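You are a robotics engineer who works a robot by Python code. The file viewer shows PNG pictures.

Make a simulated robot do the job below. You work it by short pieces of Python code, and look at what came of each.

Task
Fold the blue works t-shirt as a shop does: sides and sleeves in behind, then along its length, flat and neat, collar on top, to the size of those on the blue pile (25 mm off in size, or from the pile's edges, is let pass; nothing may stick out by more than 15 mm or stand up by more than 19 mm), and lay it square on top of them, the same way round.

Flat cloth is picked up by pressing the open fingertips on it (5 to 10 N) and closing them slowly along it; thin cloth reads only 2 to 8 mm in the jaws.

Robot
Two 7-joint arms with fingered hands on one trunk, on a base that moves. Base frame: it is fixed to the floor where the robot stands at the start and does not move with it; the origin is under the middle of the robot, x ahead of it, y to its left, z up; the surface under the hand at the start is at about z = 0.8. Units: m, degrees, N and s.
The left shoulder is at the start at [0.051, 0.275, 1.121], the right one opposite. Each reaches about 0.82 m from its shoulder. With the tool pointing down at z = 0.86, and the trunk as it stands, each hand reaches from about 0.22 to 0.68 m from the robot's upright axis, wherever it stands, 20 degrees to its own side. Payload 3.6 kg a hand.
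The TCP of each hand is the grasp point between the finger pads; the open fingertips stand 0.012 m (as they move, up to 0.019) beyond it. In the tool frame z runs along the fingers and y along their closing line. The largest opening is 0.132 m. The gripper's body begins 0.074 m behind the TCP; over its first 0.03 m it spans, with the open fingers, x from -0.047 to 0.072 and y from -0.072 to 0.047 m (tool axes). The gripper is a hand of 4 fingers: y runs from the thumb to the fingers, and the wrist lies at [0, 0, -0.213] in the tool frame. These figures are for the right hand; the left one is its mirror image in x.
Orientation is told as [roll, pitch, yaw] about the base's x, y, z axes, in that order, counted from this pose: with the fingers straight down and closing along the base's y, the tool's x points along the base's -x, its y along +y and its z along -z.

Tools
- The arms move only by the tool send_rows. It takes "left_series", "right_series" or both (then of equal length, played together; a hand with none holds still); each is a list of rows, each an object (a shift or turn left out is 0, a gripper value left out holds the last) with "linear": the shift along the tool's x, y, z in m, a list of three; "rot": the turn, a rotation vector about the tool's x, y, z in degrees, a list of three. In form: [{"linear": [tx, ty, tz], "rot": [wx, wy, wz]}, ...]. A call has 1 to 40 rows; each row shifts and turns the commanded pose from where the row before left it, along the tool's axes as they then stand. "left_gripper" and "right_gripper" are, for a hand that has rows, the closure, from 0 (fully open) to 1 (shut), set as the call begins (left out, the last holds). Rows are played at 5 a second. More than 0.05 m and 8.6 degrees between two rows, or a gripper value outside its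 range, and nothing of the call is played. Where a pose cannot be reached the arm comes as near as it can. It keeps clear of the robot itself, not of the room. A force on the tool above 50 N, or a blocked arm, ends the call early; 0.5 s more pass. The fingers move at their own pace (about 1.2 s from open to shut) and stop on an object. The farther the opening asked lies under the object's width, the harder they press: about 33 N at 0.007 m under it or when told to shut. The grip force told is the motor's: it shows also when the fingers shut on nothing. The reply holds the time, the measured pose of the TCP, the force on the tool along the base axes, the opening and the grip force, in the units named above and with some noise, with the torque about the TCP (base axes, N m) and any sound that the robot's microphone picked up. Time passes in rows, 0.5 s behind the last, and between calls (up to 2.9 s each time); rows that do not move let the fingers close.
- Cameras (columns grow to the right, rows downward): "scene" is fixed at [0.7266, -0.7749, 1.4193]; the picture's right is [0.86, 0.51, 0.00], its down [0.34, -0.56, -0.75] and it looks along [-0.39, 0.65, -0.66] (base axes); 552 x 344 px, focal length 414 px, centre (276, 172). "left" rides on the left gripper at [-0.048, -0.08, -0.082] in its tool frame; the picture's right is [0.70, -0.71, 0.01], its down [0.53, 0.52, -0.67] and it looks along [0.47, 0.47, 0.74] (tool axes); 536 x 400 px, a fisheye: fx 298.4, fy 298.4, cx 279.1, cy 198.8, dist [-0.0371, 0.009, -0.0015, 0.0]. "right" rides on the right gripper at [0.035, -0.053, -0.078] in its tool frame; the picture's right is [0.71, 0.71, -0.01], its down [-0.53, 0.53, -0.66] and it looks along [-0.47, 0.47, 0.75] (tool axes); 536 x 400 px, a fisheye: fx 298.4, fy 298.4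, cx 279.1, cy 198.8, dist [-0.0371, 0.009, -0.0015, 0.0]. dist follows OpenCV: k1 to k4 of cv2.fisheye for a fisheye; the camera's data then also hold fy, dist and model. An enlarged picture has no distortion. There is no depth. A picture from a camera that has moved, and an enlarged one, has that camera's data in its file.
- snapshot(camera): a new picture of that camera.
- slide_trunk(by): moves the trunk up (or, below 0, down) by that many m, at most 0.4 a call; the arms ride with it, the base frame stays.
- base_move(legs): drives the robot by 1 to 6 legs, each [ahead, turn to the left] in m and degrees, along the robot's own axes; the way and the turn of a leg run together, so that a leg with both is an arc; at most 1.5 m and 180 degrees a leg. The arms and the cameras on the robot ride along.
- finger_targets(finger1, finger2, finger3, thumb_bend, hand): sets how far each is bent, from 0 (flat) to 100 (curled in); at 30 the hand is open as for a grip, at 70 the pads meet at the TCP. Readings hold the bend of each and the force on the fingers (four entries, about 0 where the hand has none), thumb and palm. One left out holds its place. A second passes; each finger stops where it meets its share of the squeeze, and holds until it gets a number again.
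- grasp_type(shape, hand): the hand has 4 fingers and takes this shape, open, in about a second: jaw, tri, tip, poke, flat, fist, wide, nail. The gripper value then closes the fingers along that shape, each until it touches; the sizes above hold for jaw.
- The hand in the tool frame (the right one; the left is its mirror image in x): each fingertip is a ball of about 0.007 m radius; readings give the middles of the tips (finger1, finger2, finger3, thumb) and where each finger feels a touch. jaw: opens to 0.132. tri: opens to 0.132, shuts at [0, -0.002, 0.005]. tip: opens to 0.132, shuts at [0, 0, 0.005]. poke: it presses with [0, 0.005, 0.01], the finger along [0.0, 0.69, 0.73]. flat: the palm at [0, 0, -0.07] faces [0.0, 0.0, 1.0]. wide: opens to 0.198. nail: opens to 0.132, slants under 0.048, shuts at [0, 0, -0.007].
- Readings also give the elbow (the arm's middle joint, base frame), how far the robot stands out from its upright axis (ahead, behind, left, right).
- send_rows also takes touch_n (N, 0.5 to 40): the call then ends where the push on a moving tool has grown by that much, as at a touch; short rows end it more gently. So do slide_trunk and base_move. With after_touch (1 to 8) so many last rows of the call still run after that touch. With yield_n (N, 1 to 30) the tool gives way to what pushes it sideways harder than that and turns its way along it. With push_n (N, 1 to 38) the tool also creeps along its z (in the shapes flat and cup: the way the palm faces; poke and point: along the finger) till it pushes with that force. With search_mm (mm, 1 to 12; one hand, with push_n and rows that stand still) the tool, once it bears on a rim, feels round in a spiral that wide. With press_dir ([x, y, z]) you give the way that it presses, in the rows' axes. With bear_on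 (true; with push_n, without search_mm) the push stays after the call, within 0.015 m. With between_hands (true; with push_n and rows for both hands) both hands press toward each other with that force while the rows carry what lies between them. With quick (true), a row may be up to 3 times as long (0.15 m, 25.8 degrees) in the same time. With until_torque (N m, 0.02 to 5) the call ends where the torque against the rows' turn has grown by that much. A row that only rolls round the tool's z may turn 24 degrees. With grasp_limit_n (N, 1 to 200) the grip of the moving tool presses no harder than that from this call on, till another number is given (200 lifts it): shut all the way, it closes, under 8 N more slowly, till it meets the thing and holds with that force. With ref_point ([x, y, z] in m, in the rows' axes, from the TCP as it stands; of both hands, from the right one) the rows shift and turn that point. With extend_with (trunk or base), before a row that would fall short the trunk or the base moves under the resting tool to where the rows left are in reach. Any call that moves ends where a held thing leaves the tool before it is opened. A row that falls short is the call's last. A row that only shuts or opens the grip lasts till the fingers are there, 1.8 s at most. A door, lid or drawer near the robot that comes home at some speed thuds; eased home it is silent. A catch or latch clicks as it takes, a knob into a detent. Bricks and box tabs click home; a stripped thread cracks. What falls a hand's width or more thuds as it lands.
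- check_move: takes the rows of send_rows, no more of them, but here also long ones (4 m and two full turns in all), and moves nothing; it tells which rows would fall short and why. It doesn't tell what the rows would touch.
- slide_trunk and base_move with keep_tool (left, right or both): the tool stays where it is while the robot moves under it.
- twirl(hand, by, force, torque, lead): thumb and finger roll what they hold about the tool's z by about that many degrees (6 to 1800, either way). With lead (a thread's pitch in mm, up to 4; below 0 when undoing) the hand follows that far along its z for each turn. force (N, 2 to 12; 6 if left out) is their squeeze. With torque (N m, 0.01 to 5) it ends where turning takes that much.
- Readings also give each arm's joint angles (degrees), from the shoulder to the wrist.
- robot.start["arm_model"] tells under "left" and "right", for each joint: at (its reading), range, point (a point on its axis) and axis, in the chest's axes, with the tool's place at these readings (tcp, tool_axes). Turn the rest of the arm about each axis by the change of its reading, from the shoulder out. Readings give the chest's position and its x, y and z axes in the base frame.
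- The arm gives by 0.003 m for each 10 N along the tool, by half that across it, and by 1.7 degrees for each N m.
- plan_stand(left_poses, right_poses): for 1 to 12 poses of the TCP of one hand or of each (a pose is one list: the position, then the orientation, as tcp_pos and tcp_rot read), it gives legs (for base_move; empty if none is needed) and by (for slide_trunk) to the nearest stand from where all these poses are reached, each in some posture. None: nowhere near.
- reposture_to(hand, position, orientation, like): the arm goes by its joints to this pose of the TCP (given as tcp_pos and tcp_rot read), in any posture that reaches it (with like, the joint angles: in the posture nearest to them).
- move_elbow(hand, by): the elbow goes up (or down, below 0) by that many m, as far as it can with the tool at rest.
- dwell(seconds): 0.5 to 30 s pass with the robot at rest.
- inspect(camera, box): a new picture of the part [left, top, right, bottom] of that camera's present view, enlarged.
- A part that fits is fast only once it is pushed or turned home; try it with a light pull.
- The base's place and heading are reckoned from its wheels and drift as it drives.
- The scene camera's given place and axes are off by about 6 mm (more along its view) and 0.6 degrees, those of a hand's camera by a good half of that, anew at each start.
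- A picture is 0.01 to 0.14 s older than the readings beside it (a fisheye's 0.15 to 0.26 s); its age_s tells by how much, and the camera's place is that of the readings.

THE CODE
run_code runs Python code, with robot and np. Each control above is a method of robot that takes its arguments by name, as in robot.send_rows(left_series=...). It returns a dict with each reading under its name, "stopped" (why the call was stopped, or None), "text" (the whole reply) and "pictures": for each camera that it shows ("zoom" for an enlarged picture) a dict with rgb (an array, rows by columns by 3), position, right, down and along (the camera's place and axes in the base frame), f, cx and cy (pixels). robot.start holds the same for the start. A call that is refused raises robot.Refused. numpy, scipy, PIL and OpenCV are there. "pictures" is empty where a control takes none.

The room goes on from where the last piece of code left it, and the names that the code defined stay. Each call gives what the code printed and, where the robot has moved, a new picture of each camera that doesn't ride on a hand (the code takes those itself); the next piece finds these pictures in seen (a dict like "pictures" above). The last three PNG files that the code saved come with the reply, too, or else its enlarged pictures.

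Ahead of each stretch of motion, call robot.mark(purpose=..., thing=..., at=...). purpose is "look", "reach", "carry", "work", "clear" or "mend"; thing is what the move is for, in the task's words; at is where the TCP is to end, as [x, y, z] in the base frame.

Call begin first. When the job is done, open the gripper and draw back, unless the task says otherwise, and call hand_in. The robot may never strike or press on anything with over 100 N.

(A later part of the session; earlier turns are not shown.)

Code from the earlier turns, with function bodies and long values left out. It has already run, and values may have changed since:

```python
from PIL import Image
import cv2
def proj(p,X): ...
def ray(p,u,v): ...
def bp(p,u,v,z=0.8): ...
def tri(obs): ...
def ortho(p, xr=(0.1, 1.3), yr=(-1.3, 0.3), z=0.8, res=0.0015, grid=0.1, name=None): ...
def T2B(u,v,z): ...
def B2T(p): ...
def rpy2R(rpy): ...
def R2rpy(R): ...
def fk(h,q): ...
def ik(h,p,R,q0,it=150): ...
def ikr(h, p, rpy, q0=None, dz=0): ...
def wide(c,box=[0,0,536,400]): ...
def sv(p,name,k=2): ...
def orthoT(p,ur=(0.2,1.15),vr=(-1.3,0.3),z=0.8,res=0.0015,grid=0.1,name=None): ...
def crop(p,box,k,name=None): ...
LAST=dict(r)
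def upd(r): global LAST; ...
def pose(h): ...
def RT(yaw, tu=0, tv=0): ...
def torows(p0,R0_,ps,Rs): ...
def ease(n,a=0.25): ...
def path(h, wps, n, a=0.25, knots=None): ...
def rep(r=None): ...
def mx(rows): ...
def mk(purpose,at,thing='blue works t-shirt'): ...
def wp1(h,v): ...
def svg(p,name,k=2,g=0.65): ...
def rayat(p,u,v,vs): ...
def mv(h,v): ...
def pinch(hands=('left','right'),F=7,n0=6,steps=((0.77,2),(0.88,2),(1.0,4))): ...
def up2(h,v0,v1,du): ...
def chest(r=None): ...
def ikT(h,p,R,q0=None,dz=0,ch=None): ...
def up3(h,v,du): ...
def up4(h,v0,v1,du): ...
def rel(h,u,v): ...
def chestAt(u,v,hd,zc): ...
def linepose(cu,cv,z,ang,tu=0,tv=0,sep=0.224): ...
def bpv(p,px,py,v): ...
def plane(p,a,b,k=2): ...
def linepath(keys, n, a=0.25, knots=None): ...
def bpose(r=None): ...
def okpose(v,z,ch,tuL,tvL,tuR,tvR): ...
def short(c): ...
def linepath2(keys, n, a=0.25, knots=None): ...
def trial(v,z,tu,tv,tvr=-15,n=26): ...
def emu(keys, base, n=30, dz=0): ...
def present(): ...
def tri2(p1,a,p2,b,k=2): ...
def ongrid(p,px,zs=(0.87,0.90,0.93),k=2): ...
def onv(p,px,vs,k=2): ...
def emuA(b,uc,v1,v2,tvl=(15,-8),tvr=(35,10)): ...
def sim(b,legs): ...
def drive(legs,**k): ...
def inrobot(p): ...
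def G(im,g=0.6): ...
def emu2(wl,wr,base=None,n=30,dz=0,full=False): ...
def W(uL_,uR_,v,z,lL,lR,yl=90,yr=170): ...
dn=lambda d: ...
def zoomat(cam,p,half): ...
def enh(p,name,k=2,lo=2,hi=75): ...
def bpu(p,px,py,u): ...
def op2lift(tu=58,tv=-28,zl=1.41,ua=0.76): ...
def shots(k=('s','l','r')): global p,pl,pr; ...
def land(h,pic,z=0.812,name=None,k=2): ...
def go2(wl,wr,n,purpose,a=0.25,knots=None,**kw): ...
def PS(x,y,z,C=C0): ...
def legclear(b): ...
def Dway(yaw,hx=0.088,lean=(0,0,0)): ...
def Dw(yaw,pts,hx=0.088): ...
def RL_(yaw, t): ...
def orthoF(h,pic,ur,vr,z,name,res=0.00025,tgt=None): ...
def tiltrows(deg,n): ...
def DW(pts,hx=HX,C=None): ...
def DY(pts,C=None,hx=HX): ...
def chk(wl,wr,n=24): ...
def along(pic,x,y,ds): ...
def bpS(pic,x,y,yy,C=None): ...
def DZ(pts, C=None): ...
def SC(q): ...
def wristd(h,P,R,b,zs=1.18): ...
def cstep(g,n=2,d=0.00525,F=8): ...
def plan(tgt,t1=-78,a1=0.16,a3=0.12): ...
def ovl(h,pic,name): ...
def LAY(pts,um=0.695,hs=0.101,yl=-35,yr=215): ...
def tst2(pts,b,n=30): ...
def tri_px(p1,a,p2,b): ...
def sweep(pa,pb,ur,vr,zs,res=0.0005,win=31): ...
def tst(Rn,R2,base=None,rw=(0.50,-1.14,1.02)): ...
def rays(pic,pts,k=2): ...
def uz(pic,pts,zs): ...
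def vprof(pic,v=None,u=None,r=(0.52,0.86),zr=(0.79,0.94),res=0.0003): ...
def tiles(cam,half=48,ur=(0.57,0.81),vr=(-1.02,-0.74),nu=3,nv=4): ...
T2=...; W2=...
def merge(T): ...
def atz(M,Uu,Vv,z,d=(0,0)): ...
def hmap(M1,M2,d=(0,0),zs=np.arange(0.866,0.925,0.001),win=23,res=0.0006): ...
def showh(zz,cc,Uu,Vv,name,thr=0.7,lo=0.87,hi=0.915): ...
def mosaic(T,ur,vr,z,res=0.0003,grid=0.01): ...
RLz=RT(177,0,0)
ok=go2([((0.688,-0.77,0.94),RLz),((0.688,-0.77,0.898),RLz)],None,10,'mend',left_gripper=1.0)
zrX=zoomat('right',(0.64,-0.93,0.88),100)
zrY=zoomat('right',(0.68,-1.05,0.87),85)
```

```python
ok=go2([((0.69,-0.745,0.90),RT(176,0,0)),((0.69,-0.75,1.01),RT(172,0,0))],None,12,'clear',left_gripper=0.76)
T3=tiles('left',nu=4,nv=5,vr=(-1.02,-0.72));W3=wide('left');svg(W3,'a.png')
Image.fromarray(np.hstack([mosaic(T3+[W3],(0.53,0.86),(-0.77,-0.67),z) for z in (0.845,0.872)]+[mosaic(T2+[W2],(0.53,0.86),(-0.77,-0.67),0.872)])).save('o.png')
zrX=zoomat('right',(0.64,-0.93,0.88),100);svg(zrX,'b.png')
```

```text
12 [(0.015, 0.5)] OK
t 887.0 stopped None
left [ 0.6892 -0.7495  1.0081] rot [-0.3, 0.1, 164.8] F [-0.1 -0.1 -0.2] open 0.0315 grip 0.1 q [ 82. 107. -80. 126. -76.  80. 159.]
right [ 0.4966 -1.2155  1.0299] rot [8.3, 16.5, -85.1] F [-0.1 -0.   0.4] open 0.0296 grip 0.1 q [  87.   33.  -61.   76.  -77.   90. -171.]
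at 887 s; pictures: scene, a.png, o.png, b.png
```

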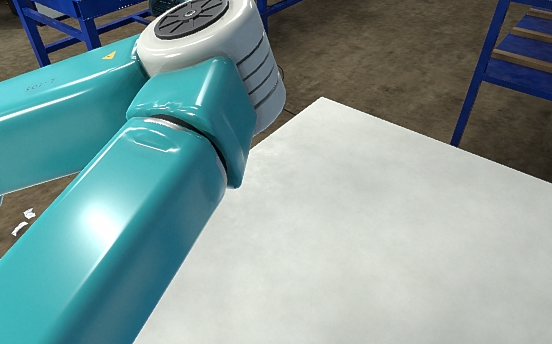

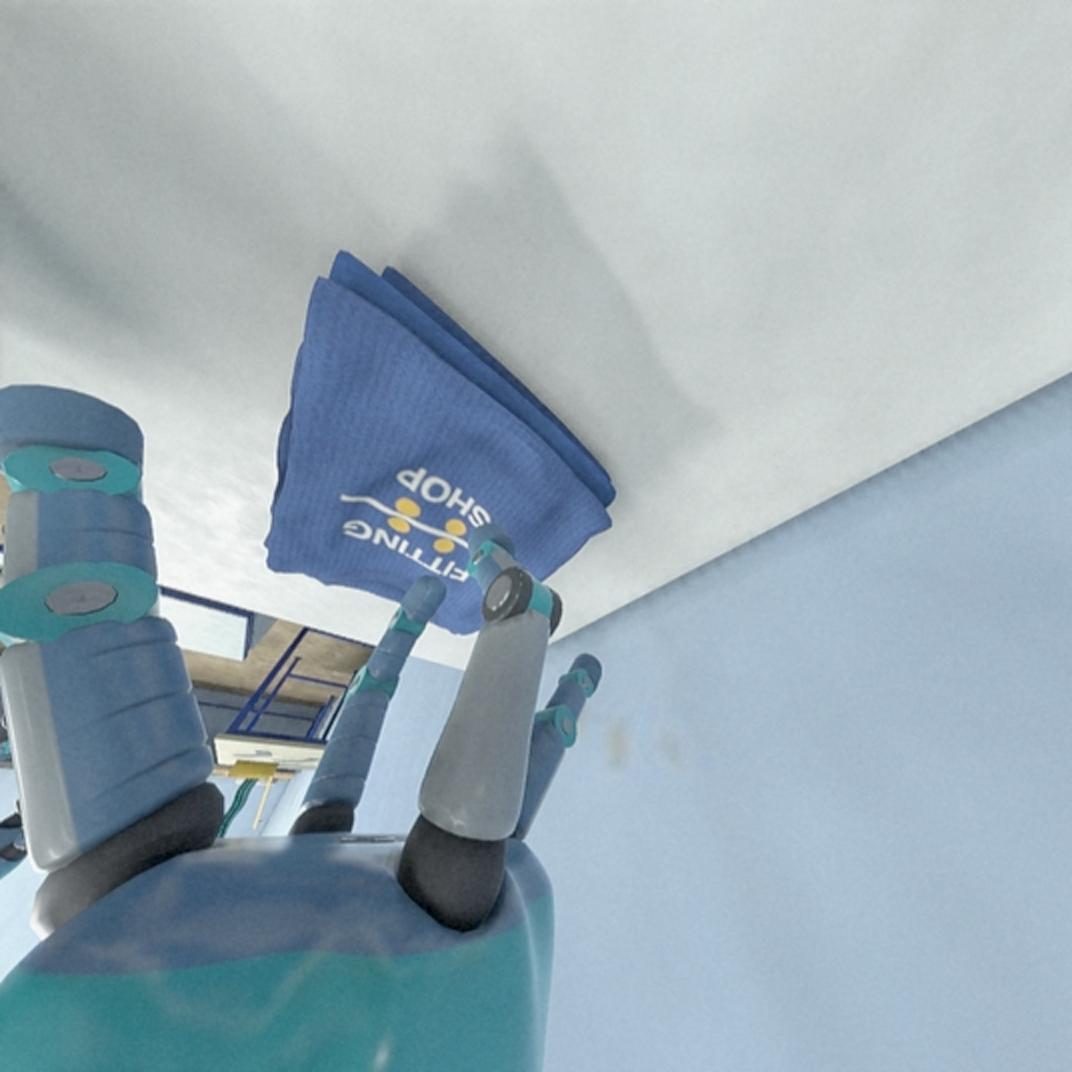

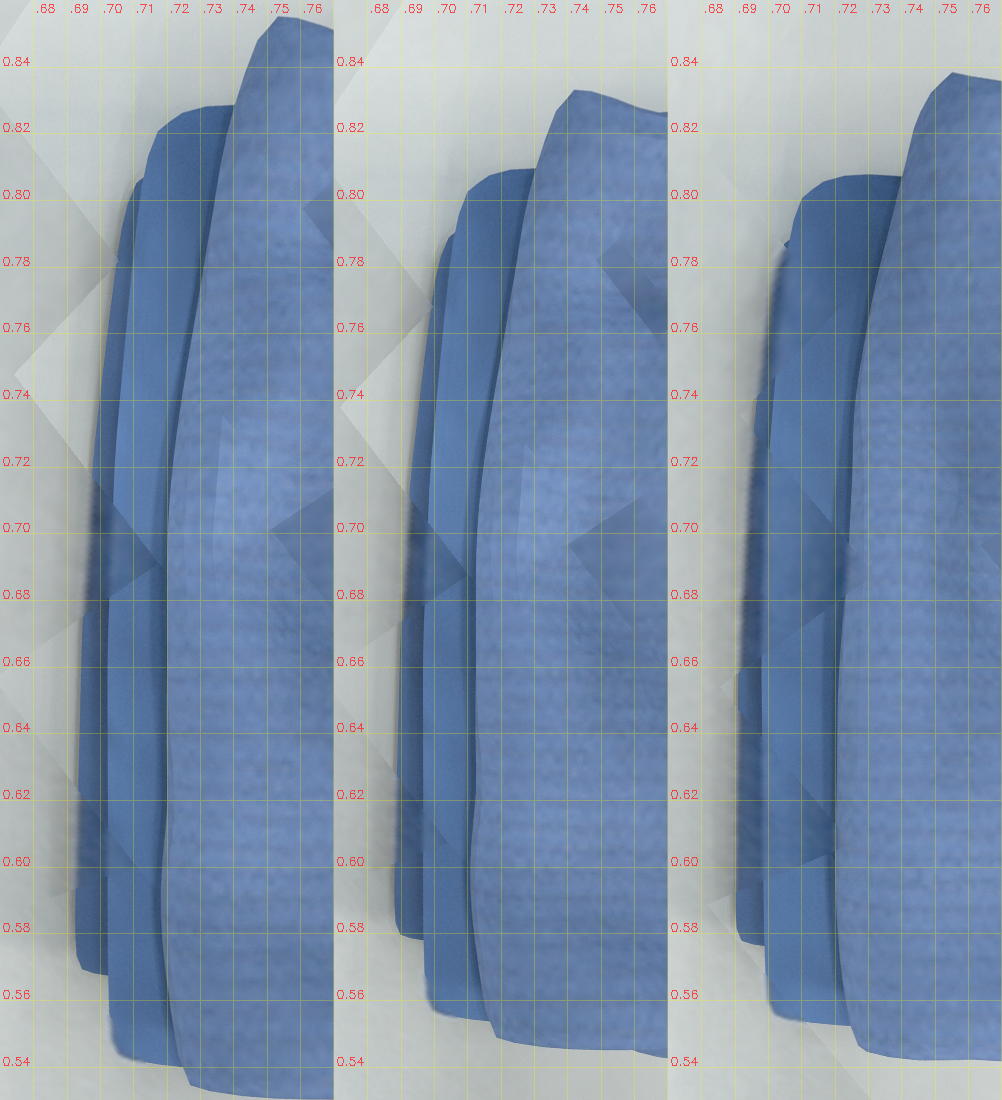

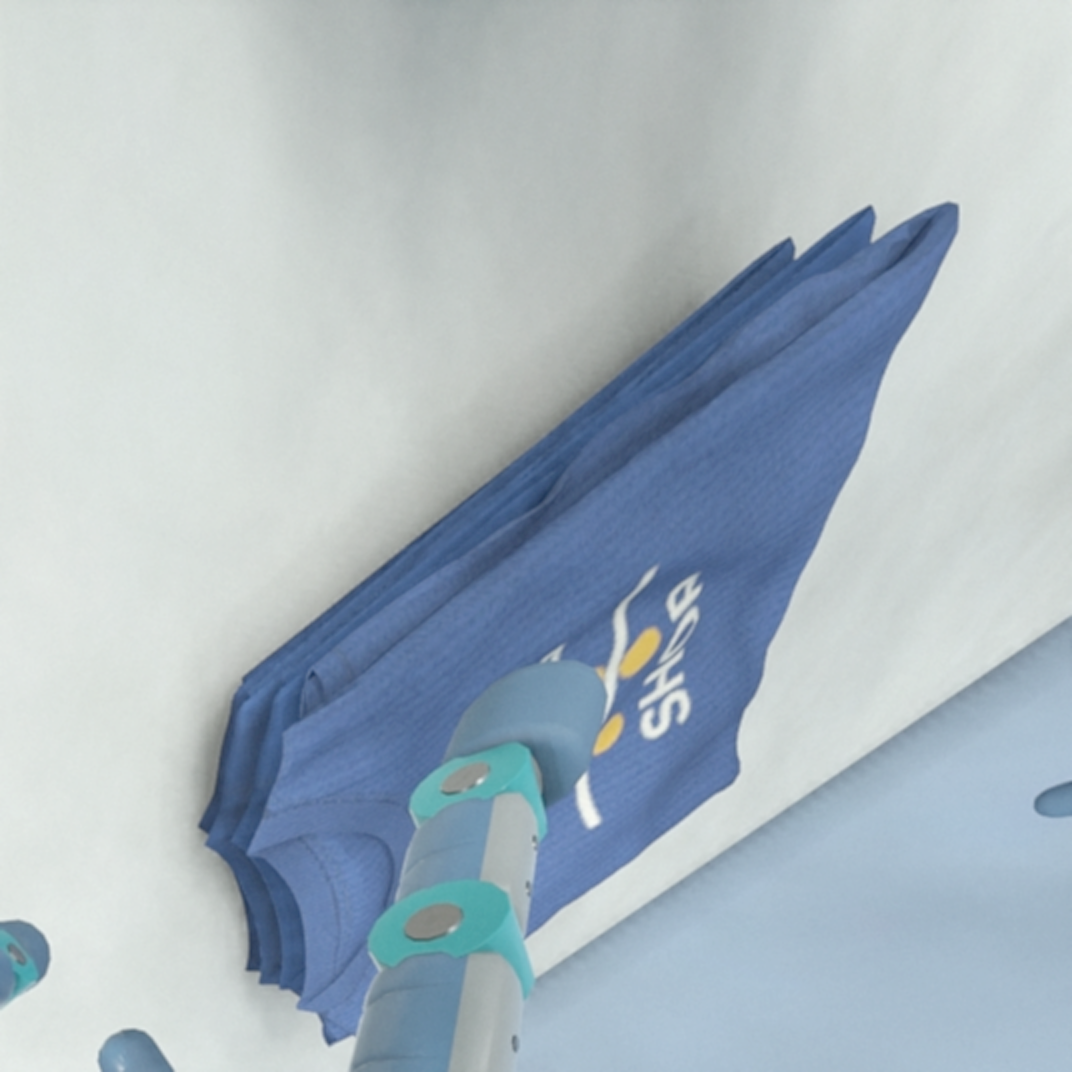

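```python
ok=go2([((0.78,-0.77,1.0),RT(168,0,0))],None,6,'look')
T4=tiles('left',nu=4,nv=6,vr=(-1.03,-0.73));W4=wide('left')
ok=go2([((0.86,-0.80,1.0),RT(160,0,0))],None,6,'look')
T5=tiles('left',nu=4,nv=6,vr=(-1.03,-0.73),ur=(0.60,0.82));W5=wide('left');svg(W5,'a.png')
M3_,M4,M5=merge(T3),merge(T4),merge(T5)
def bestd(Ma,Mb):
    b=None
    e=(Mb['o']-Ma['o'])[:2];e/=np.linalg.norm(e);n=np.array([-e[1],e[0]])
    for s in np.arange(-0.004,0.0041,0.001):
        zz,cc,Uu,Vv=hmap(Ma,Mb,tuple(n*s),zs=np.arange(0.87,0.92,0.0015),res=0.001,win=12);m=(Uu>0.6)&(Uu<0.76)&(Vv<-0.74)&(Vv>-0.95)
        if b is None or cc[m].mean()>b[0]: b=(cc[m].mean(),tuple(n*s))
    print(b);return b[1]
H1=hmap(M3_,M4,bestd(M3_,M4),win=17);showh(*H1,'o.png',thr=0.65)
H2=hmap(M4,M5,bestd(M4,M5),win=17);showh(*H2,'b.png',thr=0.65)
```

```text
6 [(0.02, 0.9)] OK
t 888.4 stopped None
left [ 0.7804 -0.77    1.0004] rot [0.4, -0.1, 160.7] F [-0.4  0.  -0.2] open 0.0315 grip 0.0 q [ 80.  97. -80. 104. -76.  82. 143.]
right [ 0.4966 -1.2156  1.0299] rot [8.3, 16.5, -85.1] F [-0.1  0.1  0.4] open 0.0296 grip 0.0 q [  87.   33.  -61.   76.  -77.   90. -171.]
6 [(0.018, 1.7)] OK
t 890.1 stopped None
left [ 0.8599 -0.7994  1.0011] rot [-0.3, -0.2, 152.8] F [ 0.3  0.1 -0.1] open 0.0315 grip 0.1 q [ 82.  83. -81.  79. -77.  86. 124.]
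right [ 0.4967 -1.2156  1.0303] rot [8.3, 16.5, -85.1] F [-0.1 -0.   0.2] open 0.0296 grip 0.0 q [  87.   33.  -61.   76.  -77.   90. -171.]
(np.float32(0.7794635), (np.float64(0.00036794977678132775), np.float64(0.0019658618877648987)))
[0.869 0.875 0.878 0.883 0.889 0.908] 0.44
(np.float32(0.7670999), (np.float64(0.0005917467694280549), np.float64(0.0019104543336262872)))
[0.873 0.883 0.888 0.895 0.903 0.908] 0.38
at 890 s; pictures: scene, a.png, o.png, b.png
```

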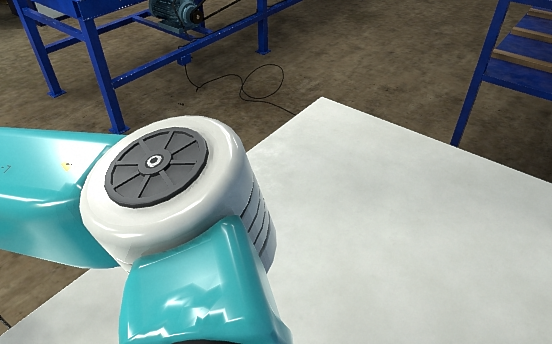

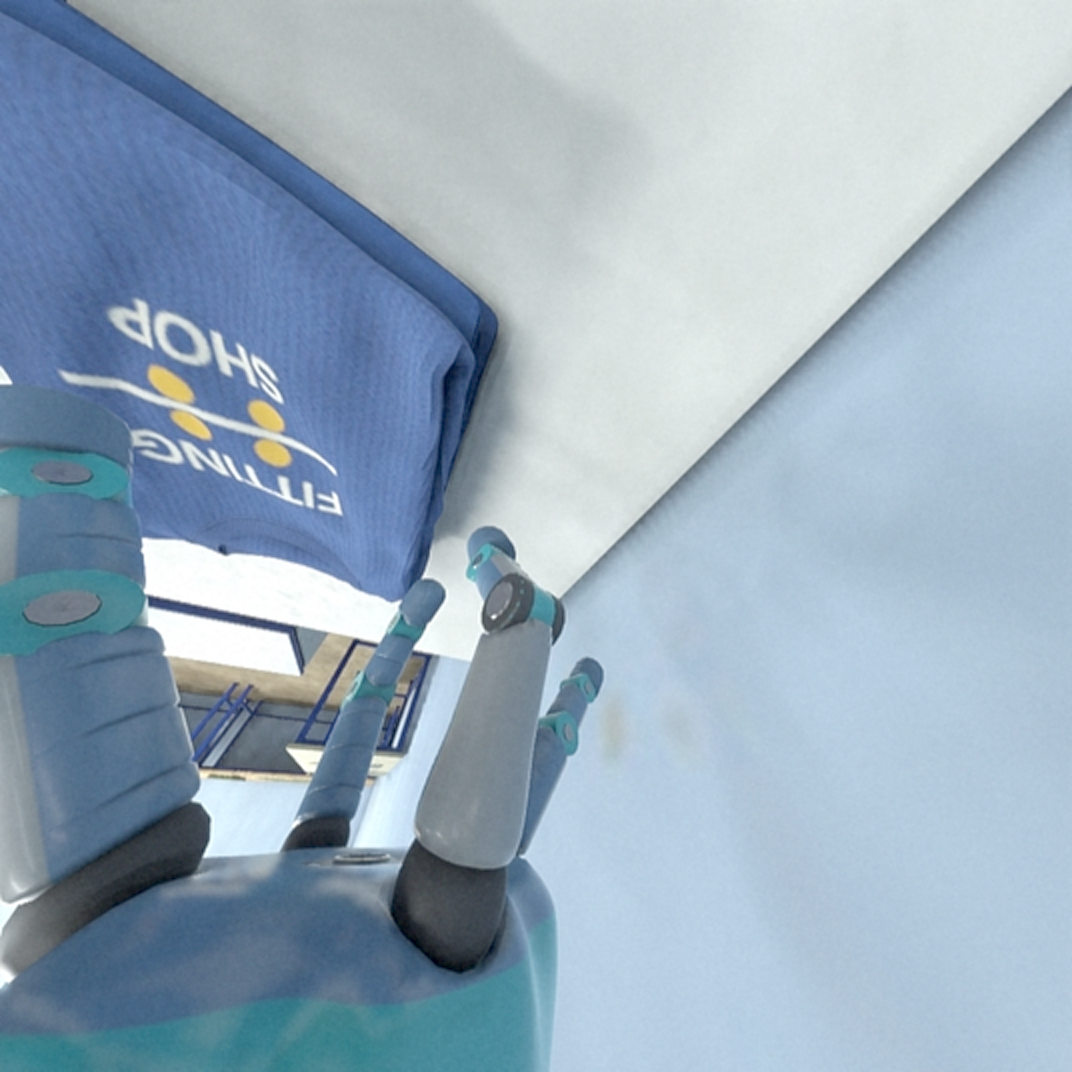

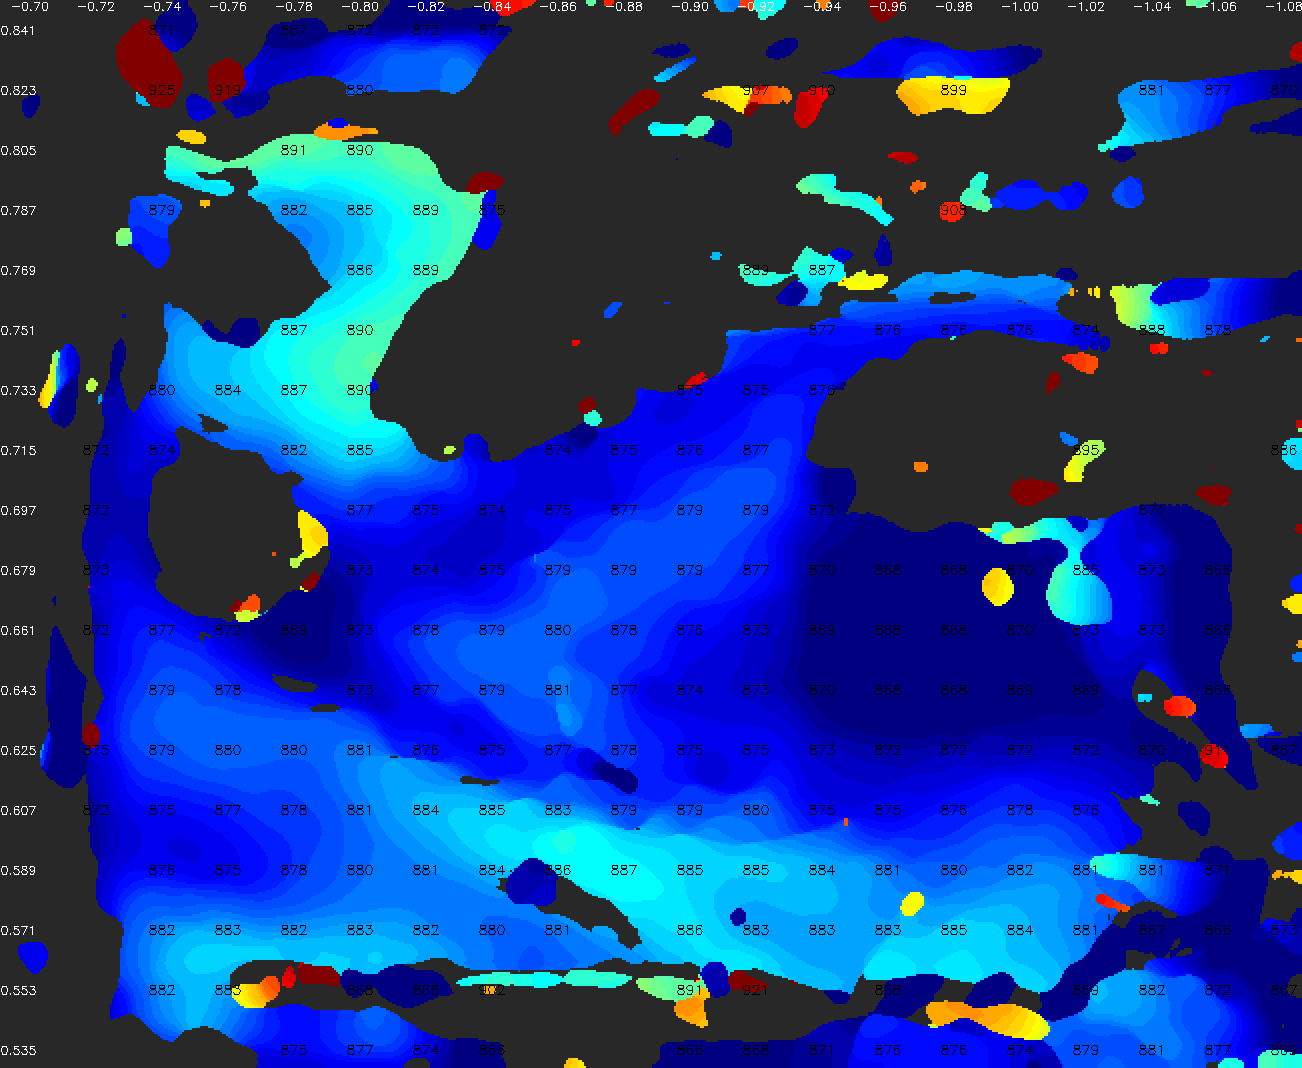

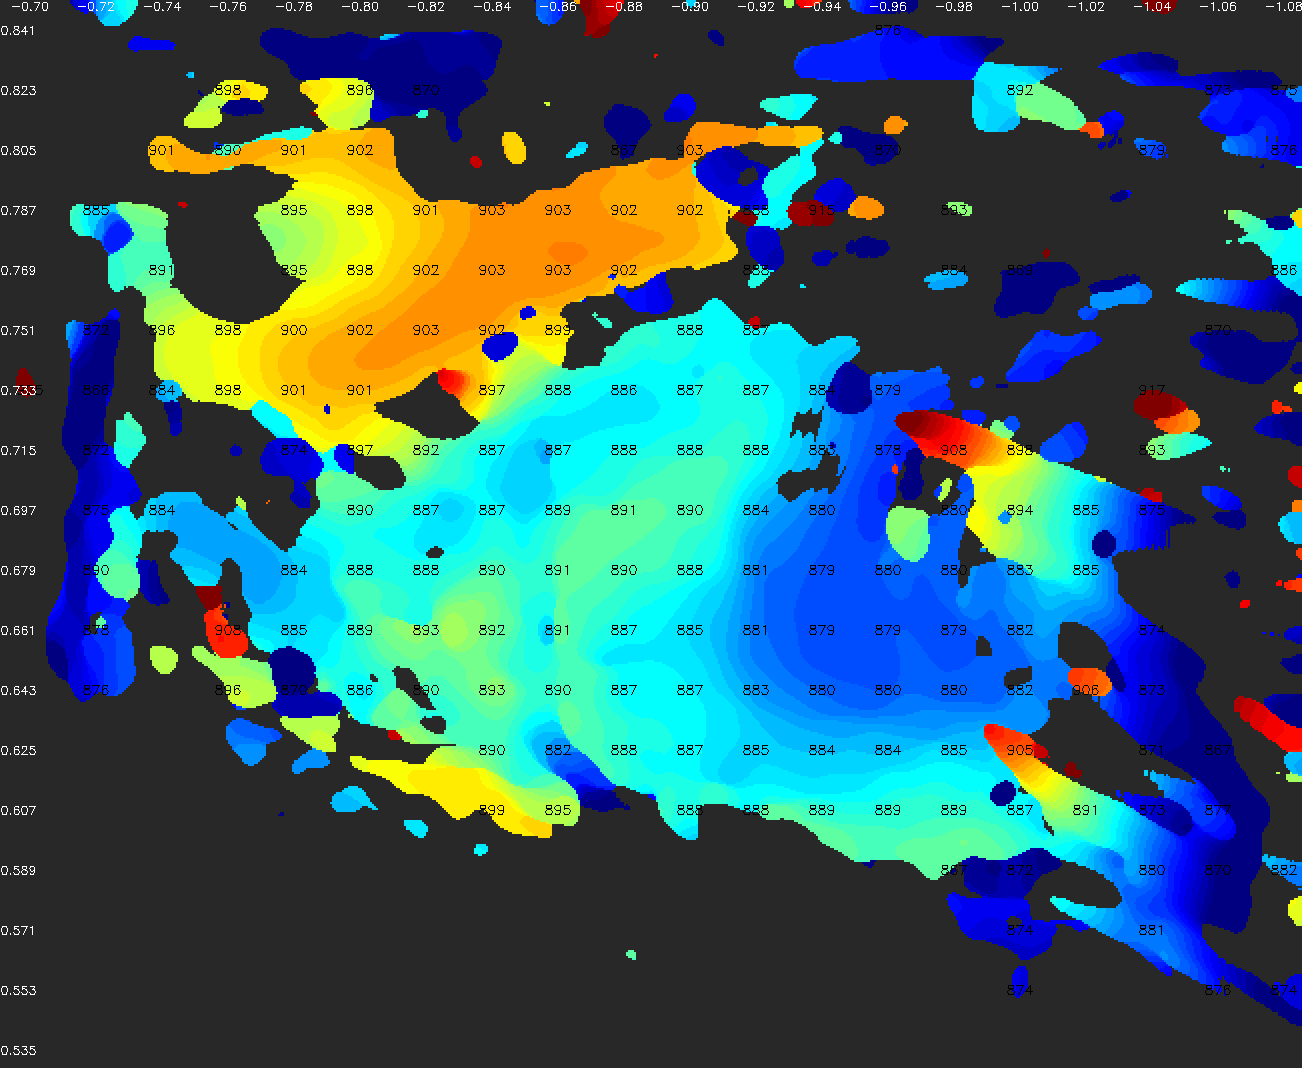

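```python
zf=zoomat('left',(0.81,-0.98,0.88),45);svg(zf,'a.png')
zn=zoomat('right',(0.57,-1.0,0.87),45);zf2=zoomat('right',(0.79,-1.04,0.875),30)
Image.fromarray(np.hstack([G(cv2.resize(zn['rgb'],None,fx=1.4,fy=1.4)),G(cv2.resize(zf2['rgb'],None,fx=1.4,fy=1.4))])).save('b.png')
A=mosaic(T5+[W5],(0.78,0.86),(-1.08,-0.70),0.865);Bb=mosaic(T5+[W5],(0.78,0.86),(-1.08,-0.70),0.888)
C=mosaic([zrX,zn],(0.52,0.60),(-1.08,-0.70),0.863);D=mosaic([zrX,zn],(0.52,0.60),(-1.08,-0.70),0.882)
Image.fromarray(np.vstack([A,Bb,C,D])).save('o.png');print(M5['o'])
```

```text
[ 0.8525026  -0.70037577  1.0739    ]
at 890 s; pictures: a.png, b.png, o.png
```

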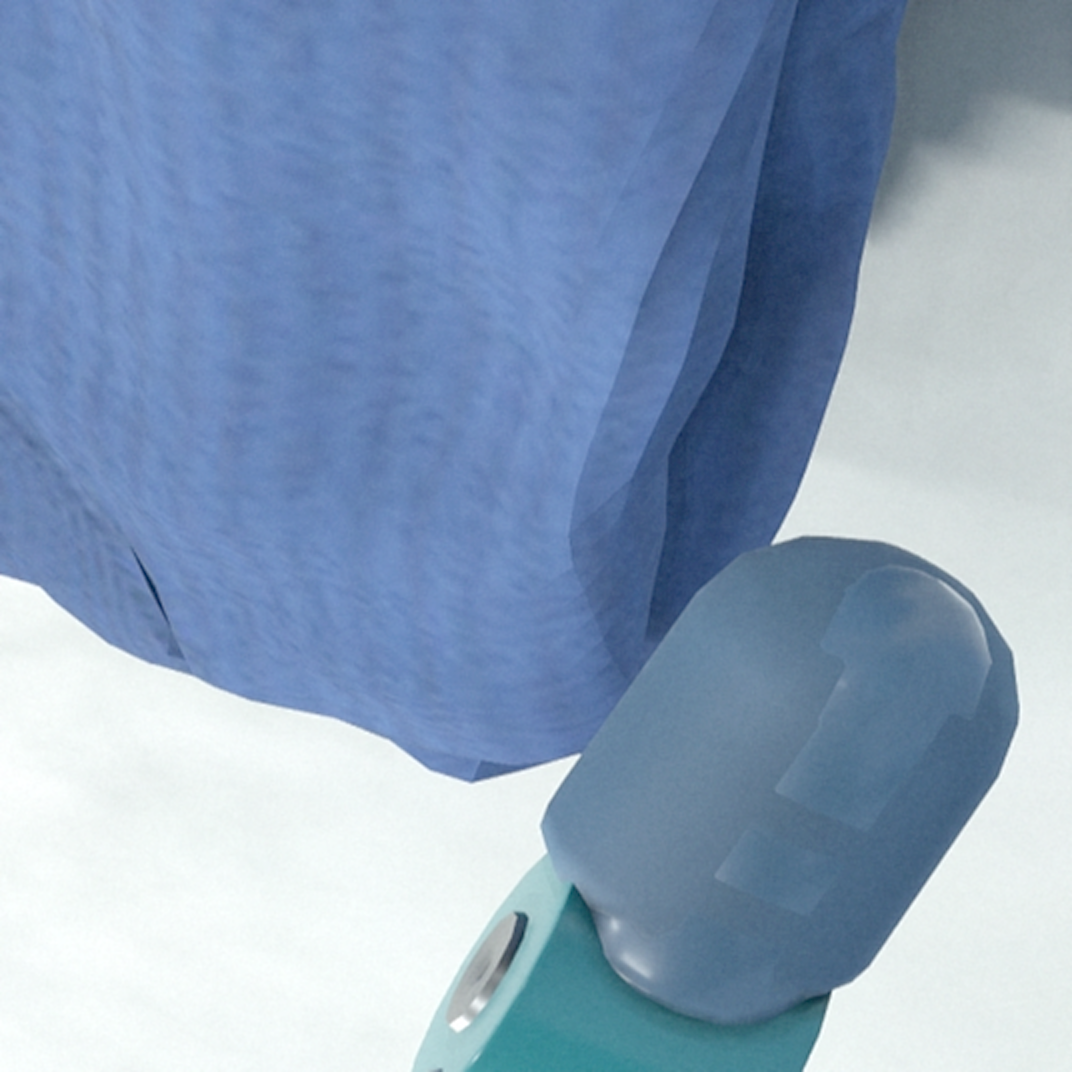

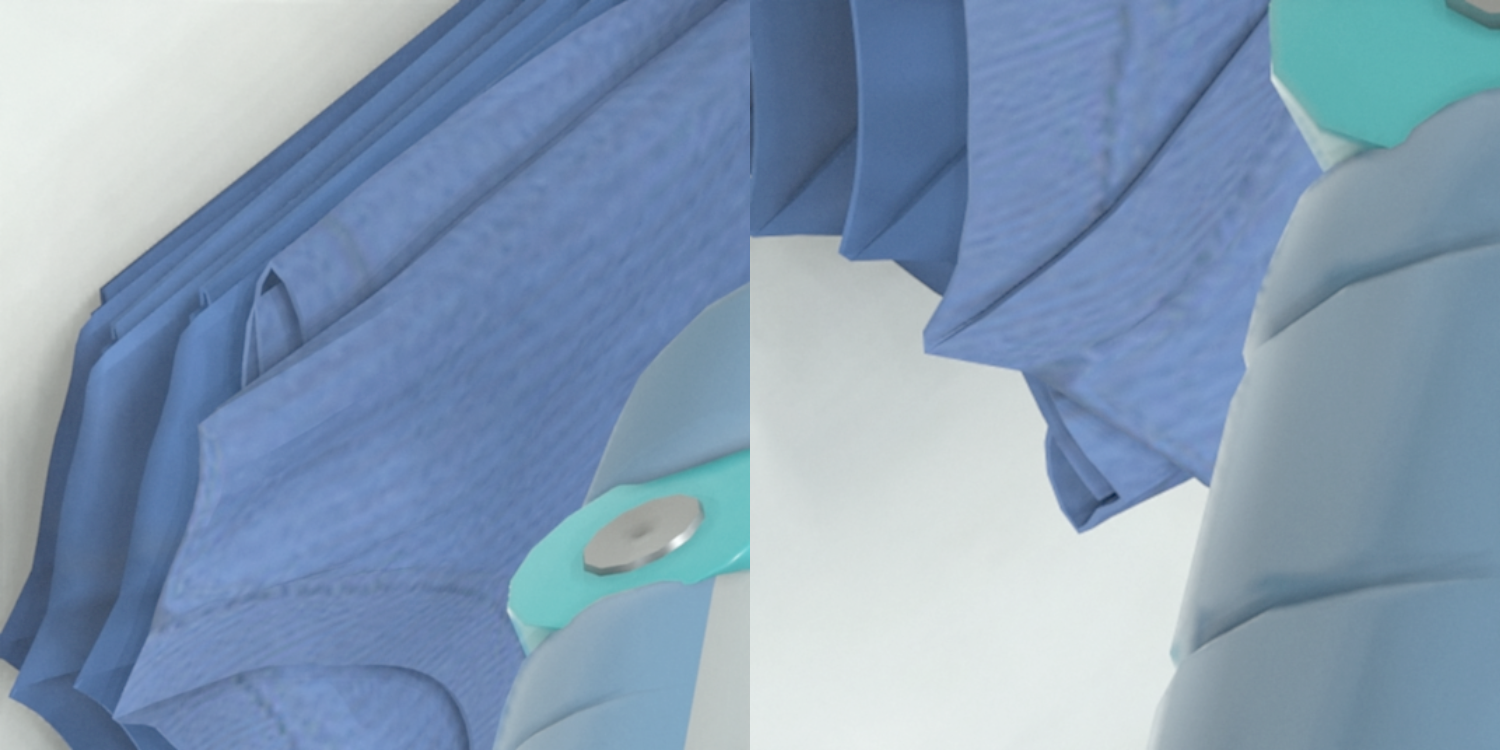

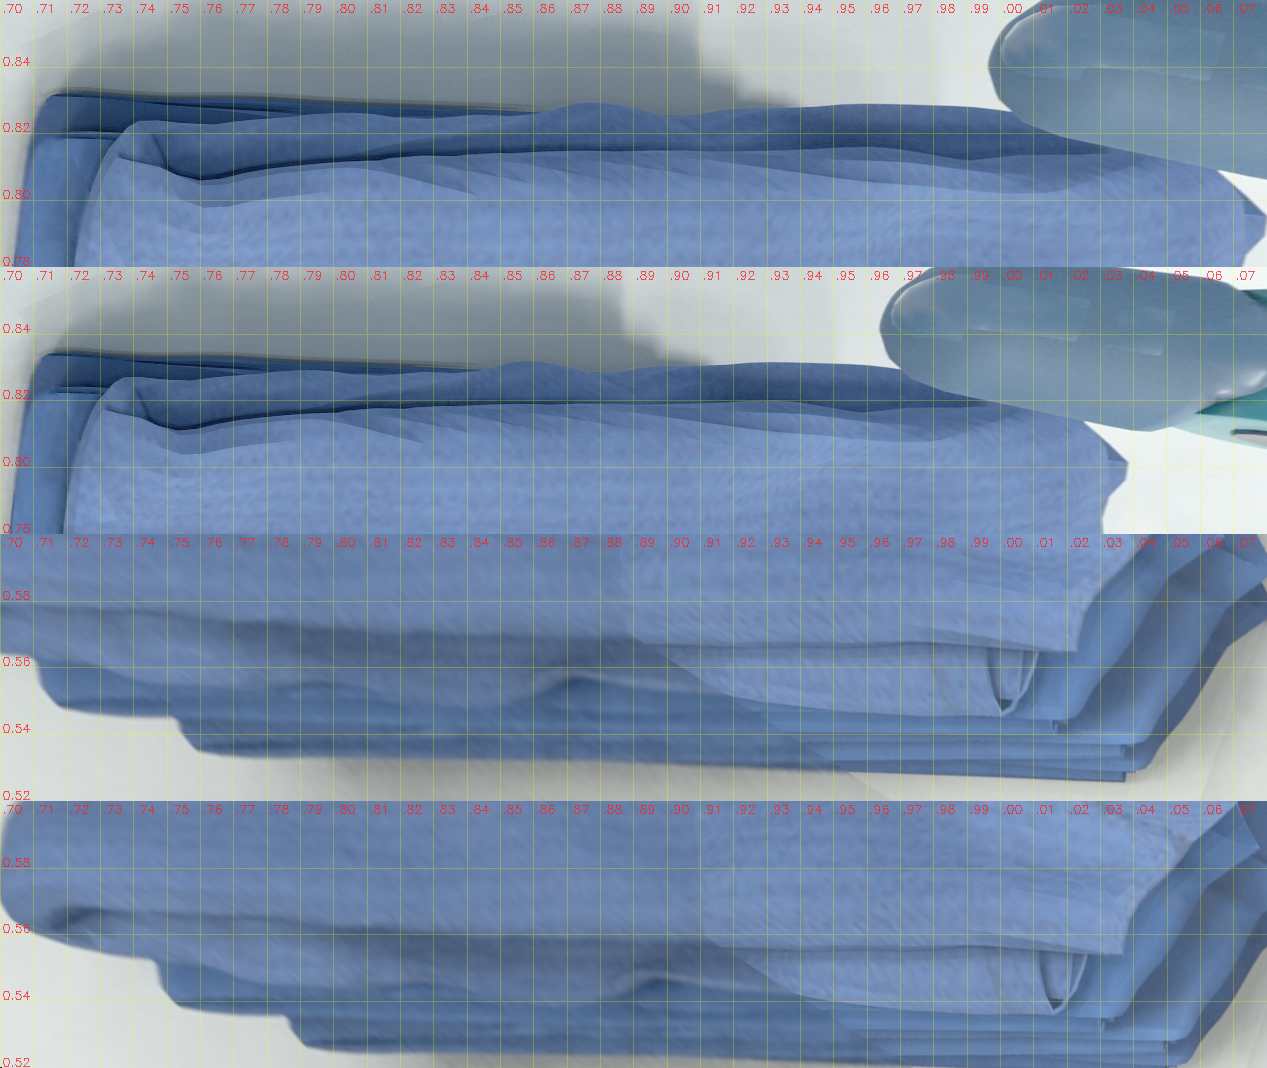

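```python
ok=go2([((0.755,-1.02,1.04),RT(100,0,0))],None,14,'look')
if ok:
    zg=zoomat('left',(0.80,-1.03,0.88),60);svg(zg,'a.png');W6=wide('left');svg(W6,'l.png')
    Image.fromarray(np.hstack([mosaic([zg,W6],(0.70,0.86),(-1.09,-0.95),z) for z in (0.868,0.882)])).save('o.png');print(B2T(np.array(zg['position'])))
```

```text
14 [(0.023, 5.7)] OK
t 893.4 stopped None
left [ 0.7569 -1.0214  1.0379] rot [0.1, -0.3, 92.9] F [-0.1 -0.1  0. ] open 0.0315 grip 0.0 q [ 93.  54. -78.  73. -79.  92.  90.]
right [ 0.4968 -1.2159  1.0302] rot [8.3, 16.5, -85.1] F [-0.1  0.3  0.2] open 0.0296 grip 0.2 q [  87.   33.  -61.   76.  -77.   90. -171.]
[ 0.84055793 -0.96566471  1.1128    ]
at 893 s; pictures: scene, a.png, l.png, o.png
```

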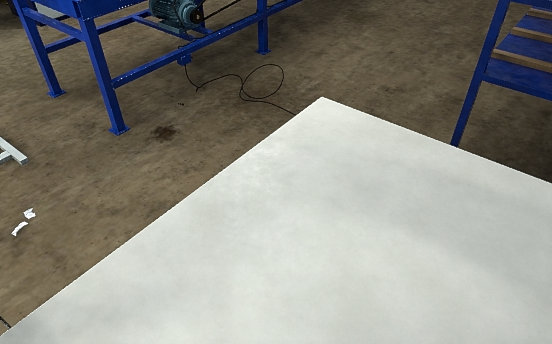

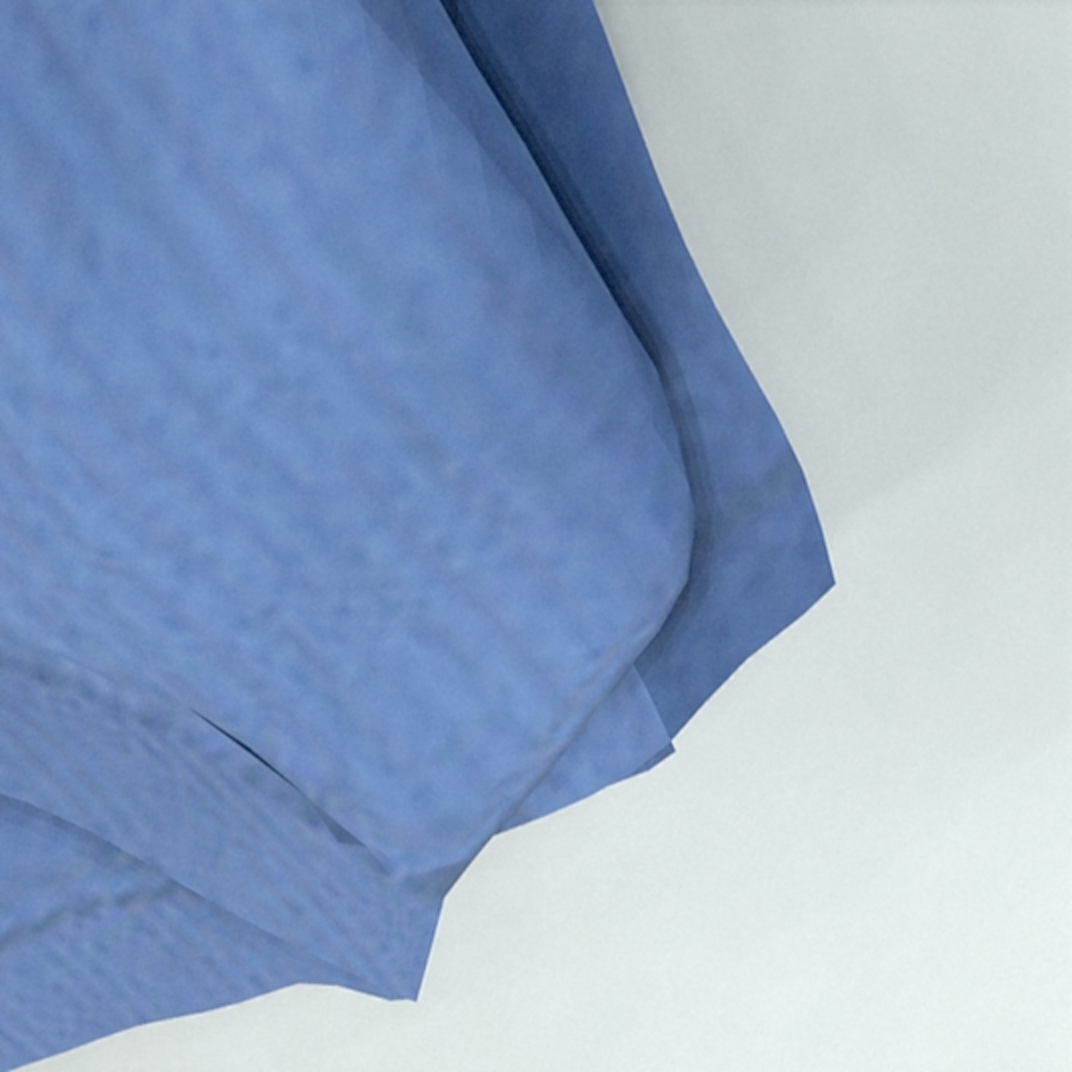

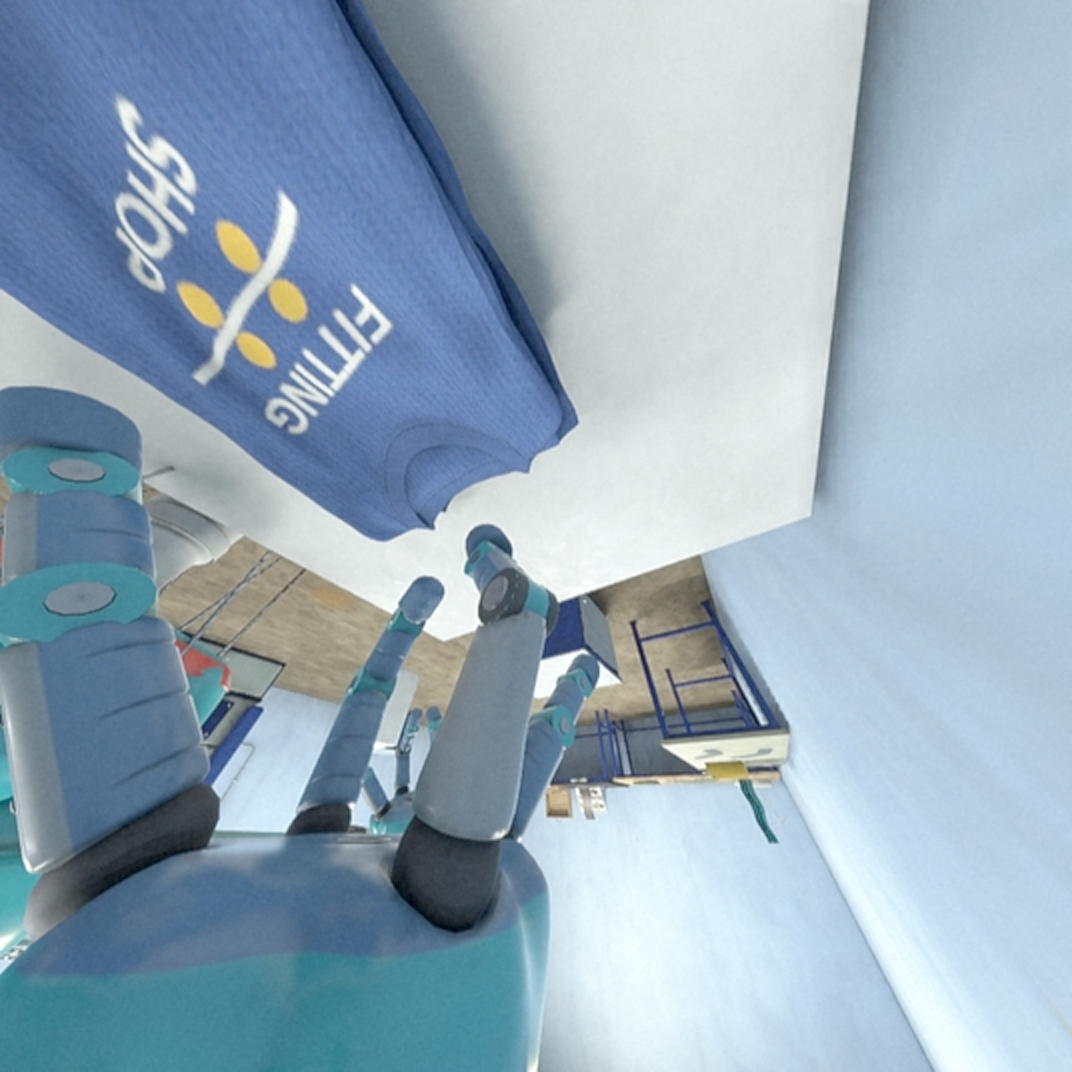

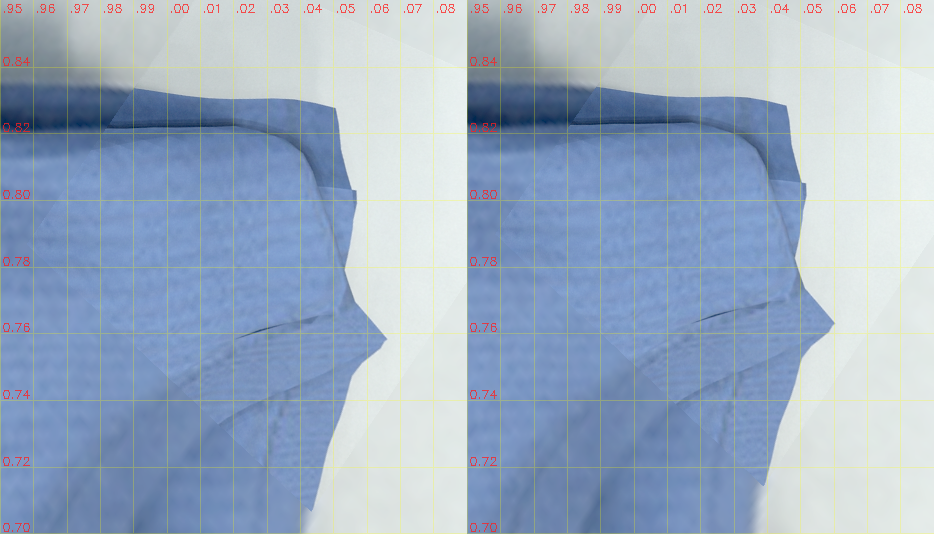

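```python
import inspect as _i
print(pose('left')); print(pose('right'))
from PIL import Image
for c in ('left','right'):
    r=robot.snapshot(camera=c)
    Image.fromarray(r['pictures'][c]['rgb']).resize((1072,800),Image.BICUBIC).save(f'/tmp/fin_{c}.png')
```

```text
(array([ 0.6229, -1.1082,  1.0379]), array([[ 0.04535912, -0.99892952, -0.00907573],
       [-0.99894692, -0.04541891,  0.00649359],
       [-0.00689885,  0.00877163, -0.99993773]]))
(array([ 0.3405, -1.2686,  1.0302]), array([[-0.07651756,  0.98896285,  0.12687613],
       [ 0.9560186 ,  0.03663443,  0.29100921],
       [ 0.28314926,  0.14356326, -0.94827005]]))
at 893 s; pictures: fin_left.png, fin_right.png
```

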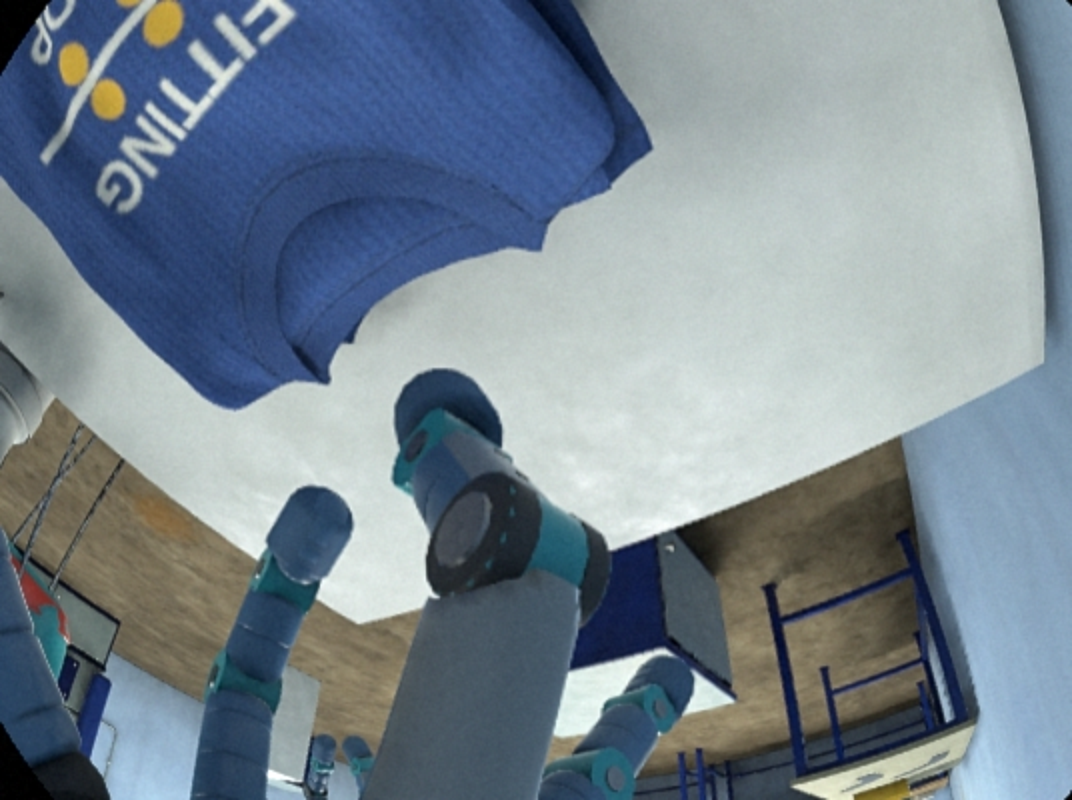

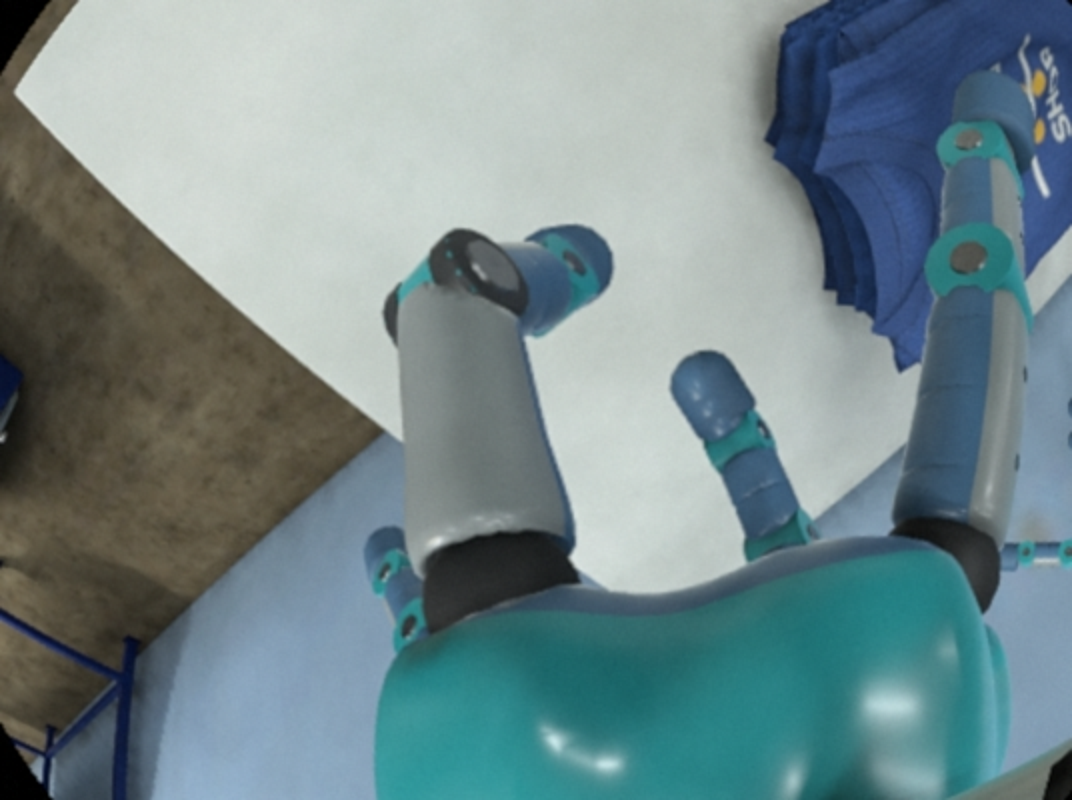

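```python
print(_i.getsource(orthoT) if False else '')
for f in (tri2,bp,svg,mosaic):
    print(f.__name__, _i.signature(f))
pl=zoomat('left',(0.81,-1.02,0.89),45)
pr=zoomat('right',(0.81,-1.02,0.89),45)
print(type(pl), pl.keys() if isinstance(pl,dict) else None)
Image.fromarray(pl['rgb']).save('/tmp/zl.png'); Image.fromarray(pr['rgb']).save('/tmp/zr.png')
print(pl['rgb'].shape, pr['rgb'].shape)
```

```text
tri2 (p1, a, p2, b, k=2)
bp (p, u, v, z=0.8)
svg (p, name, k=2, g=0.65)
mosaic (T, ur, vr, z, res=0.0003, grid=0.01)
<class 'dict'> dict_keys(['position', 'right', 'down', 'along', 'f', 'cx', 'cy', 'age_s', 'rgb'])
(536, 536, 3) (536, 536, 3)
at 893 s; pictures: zl.png, zr.png
```

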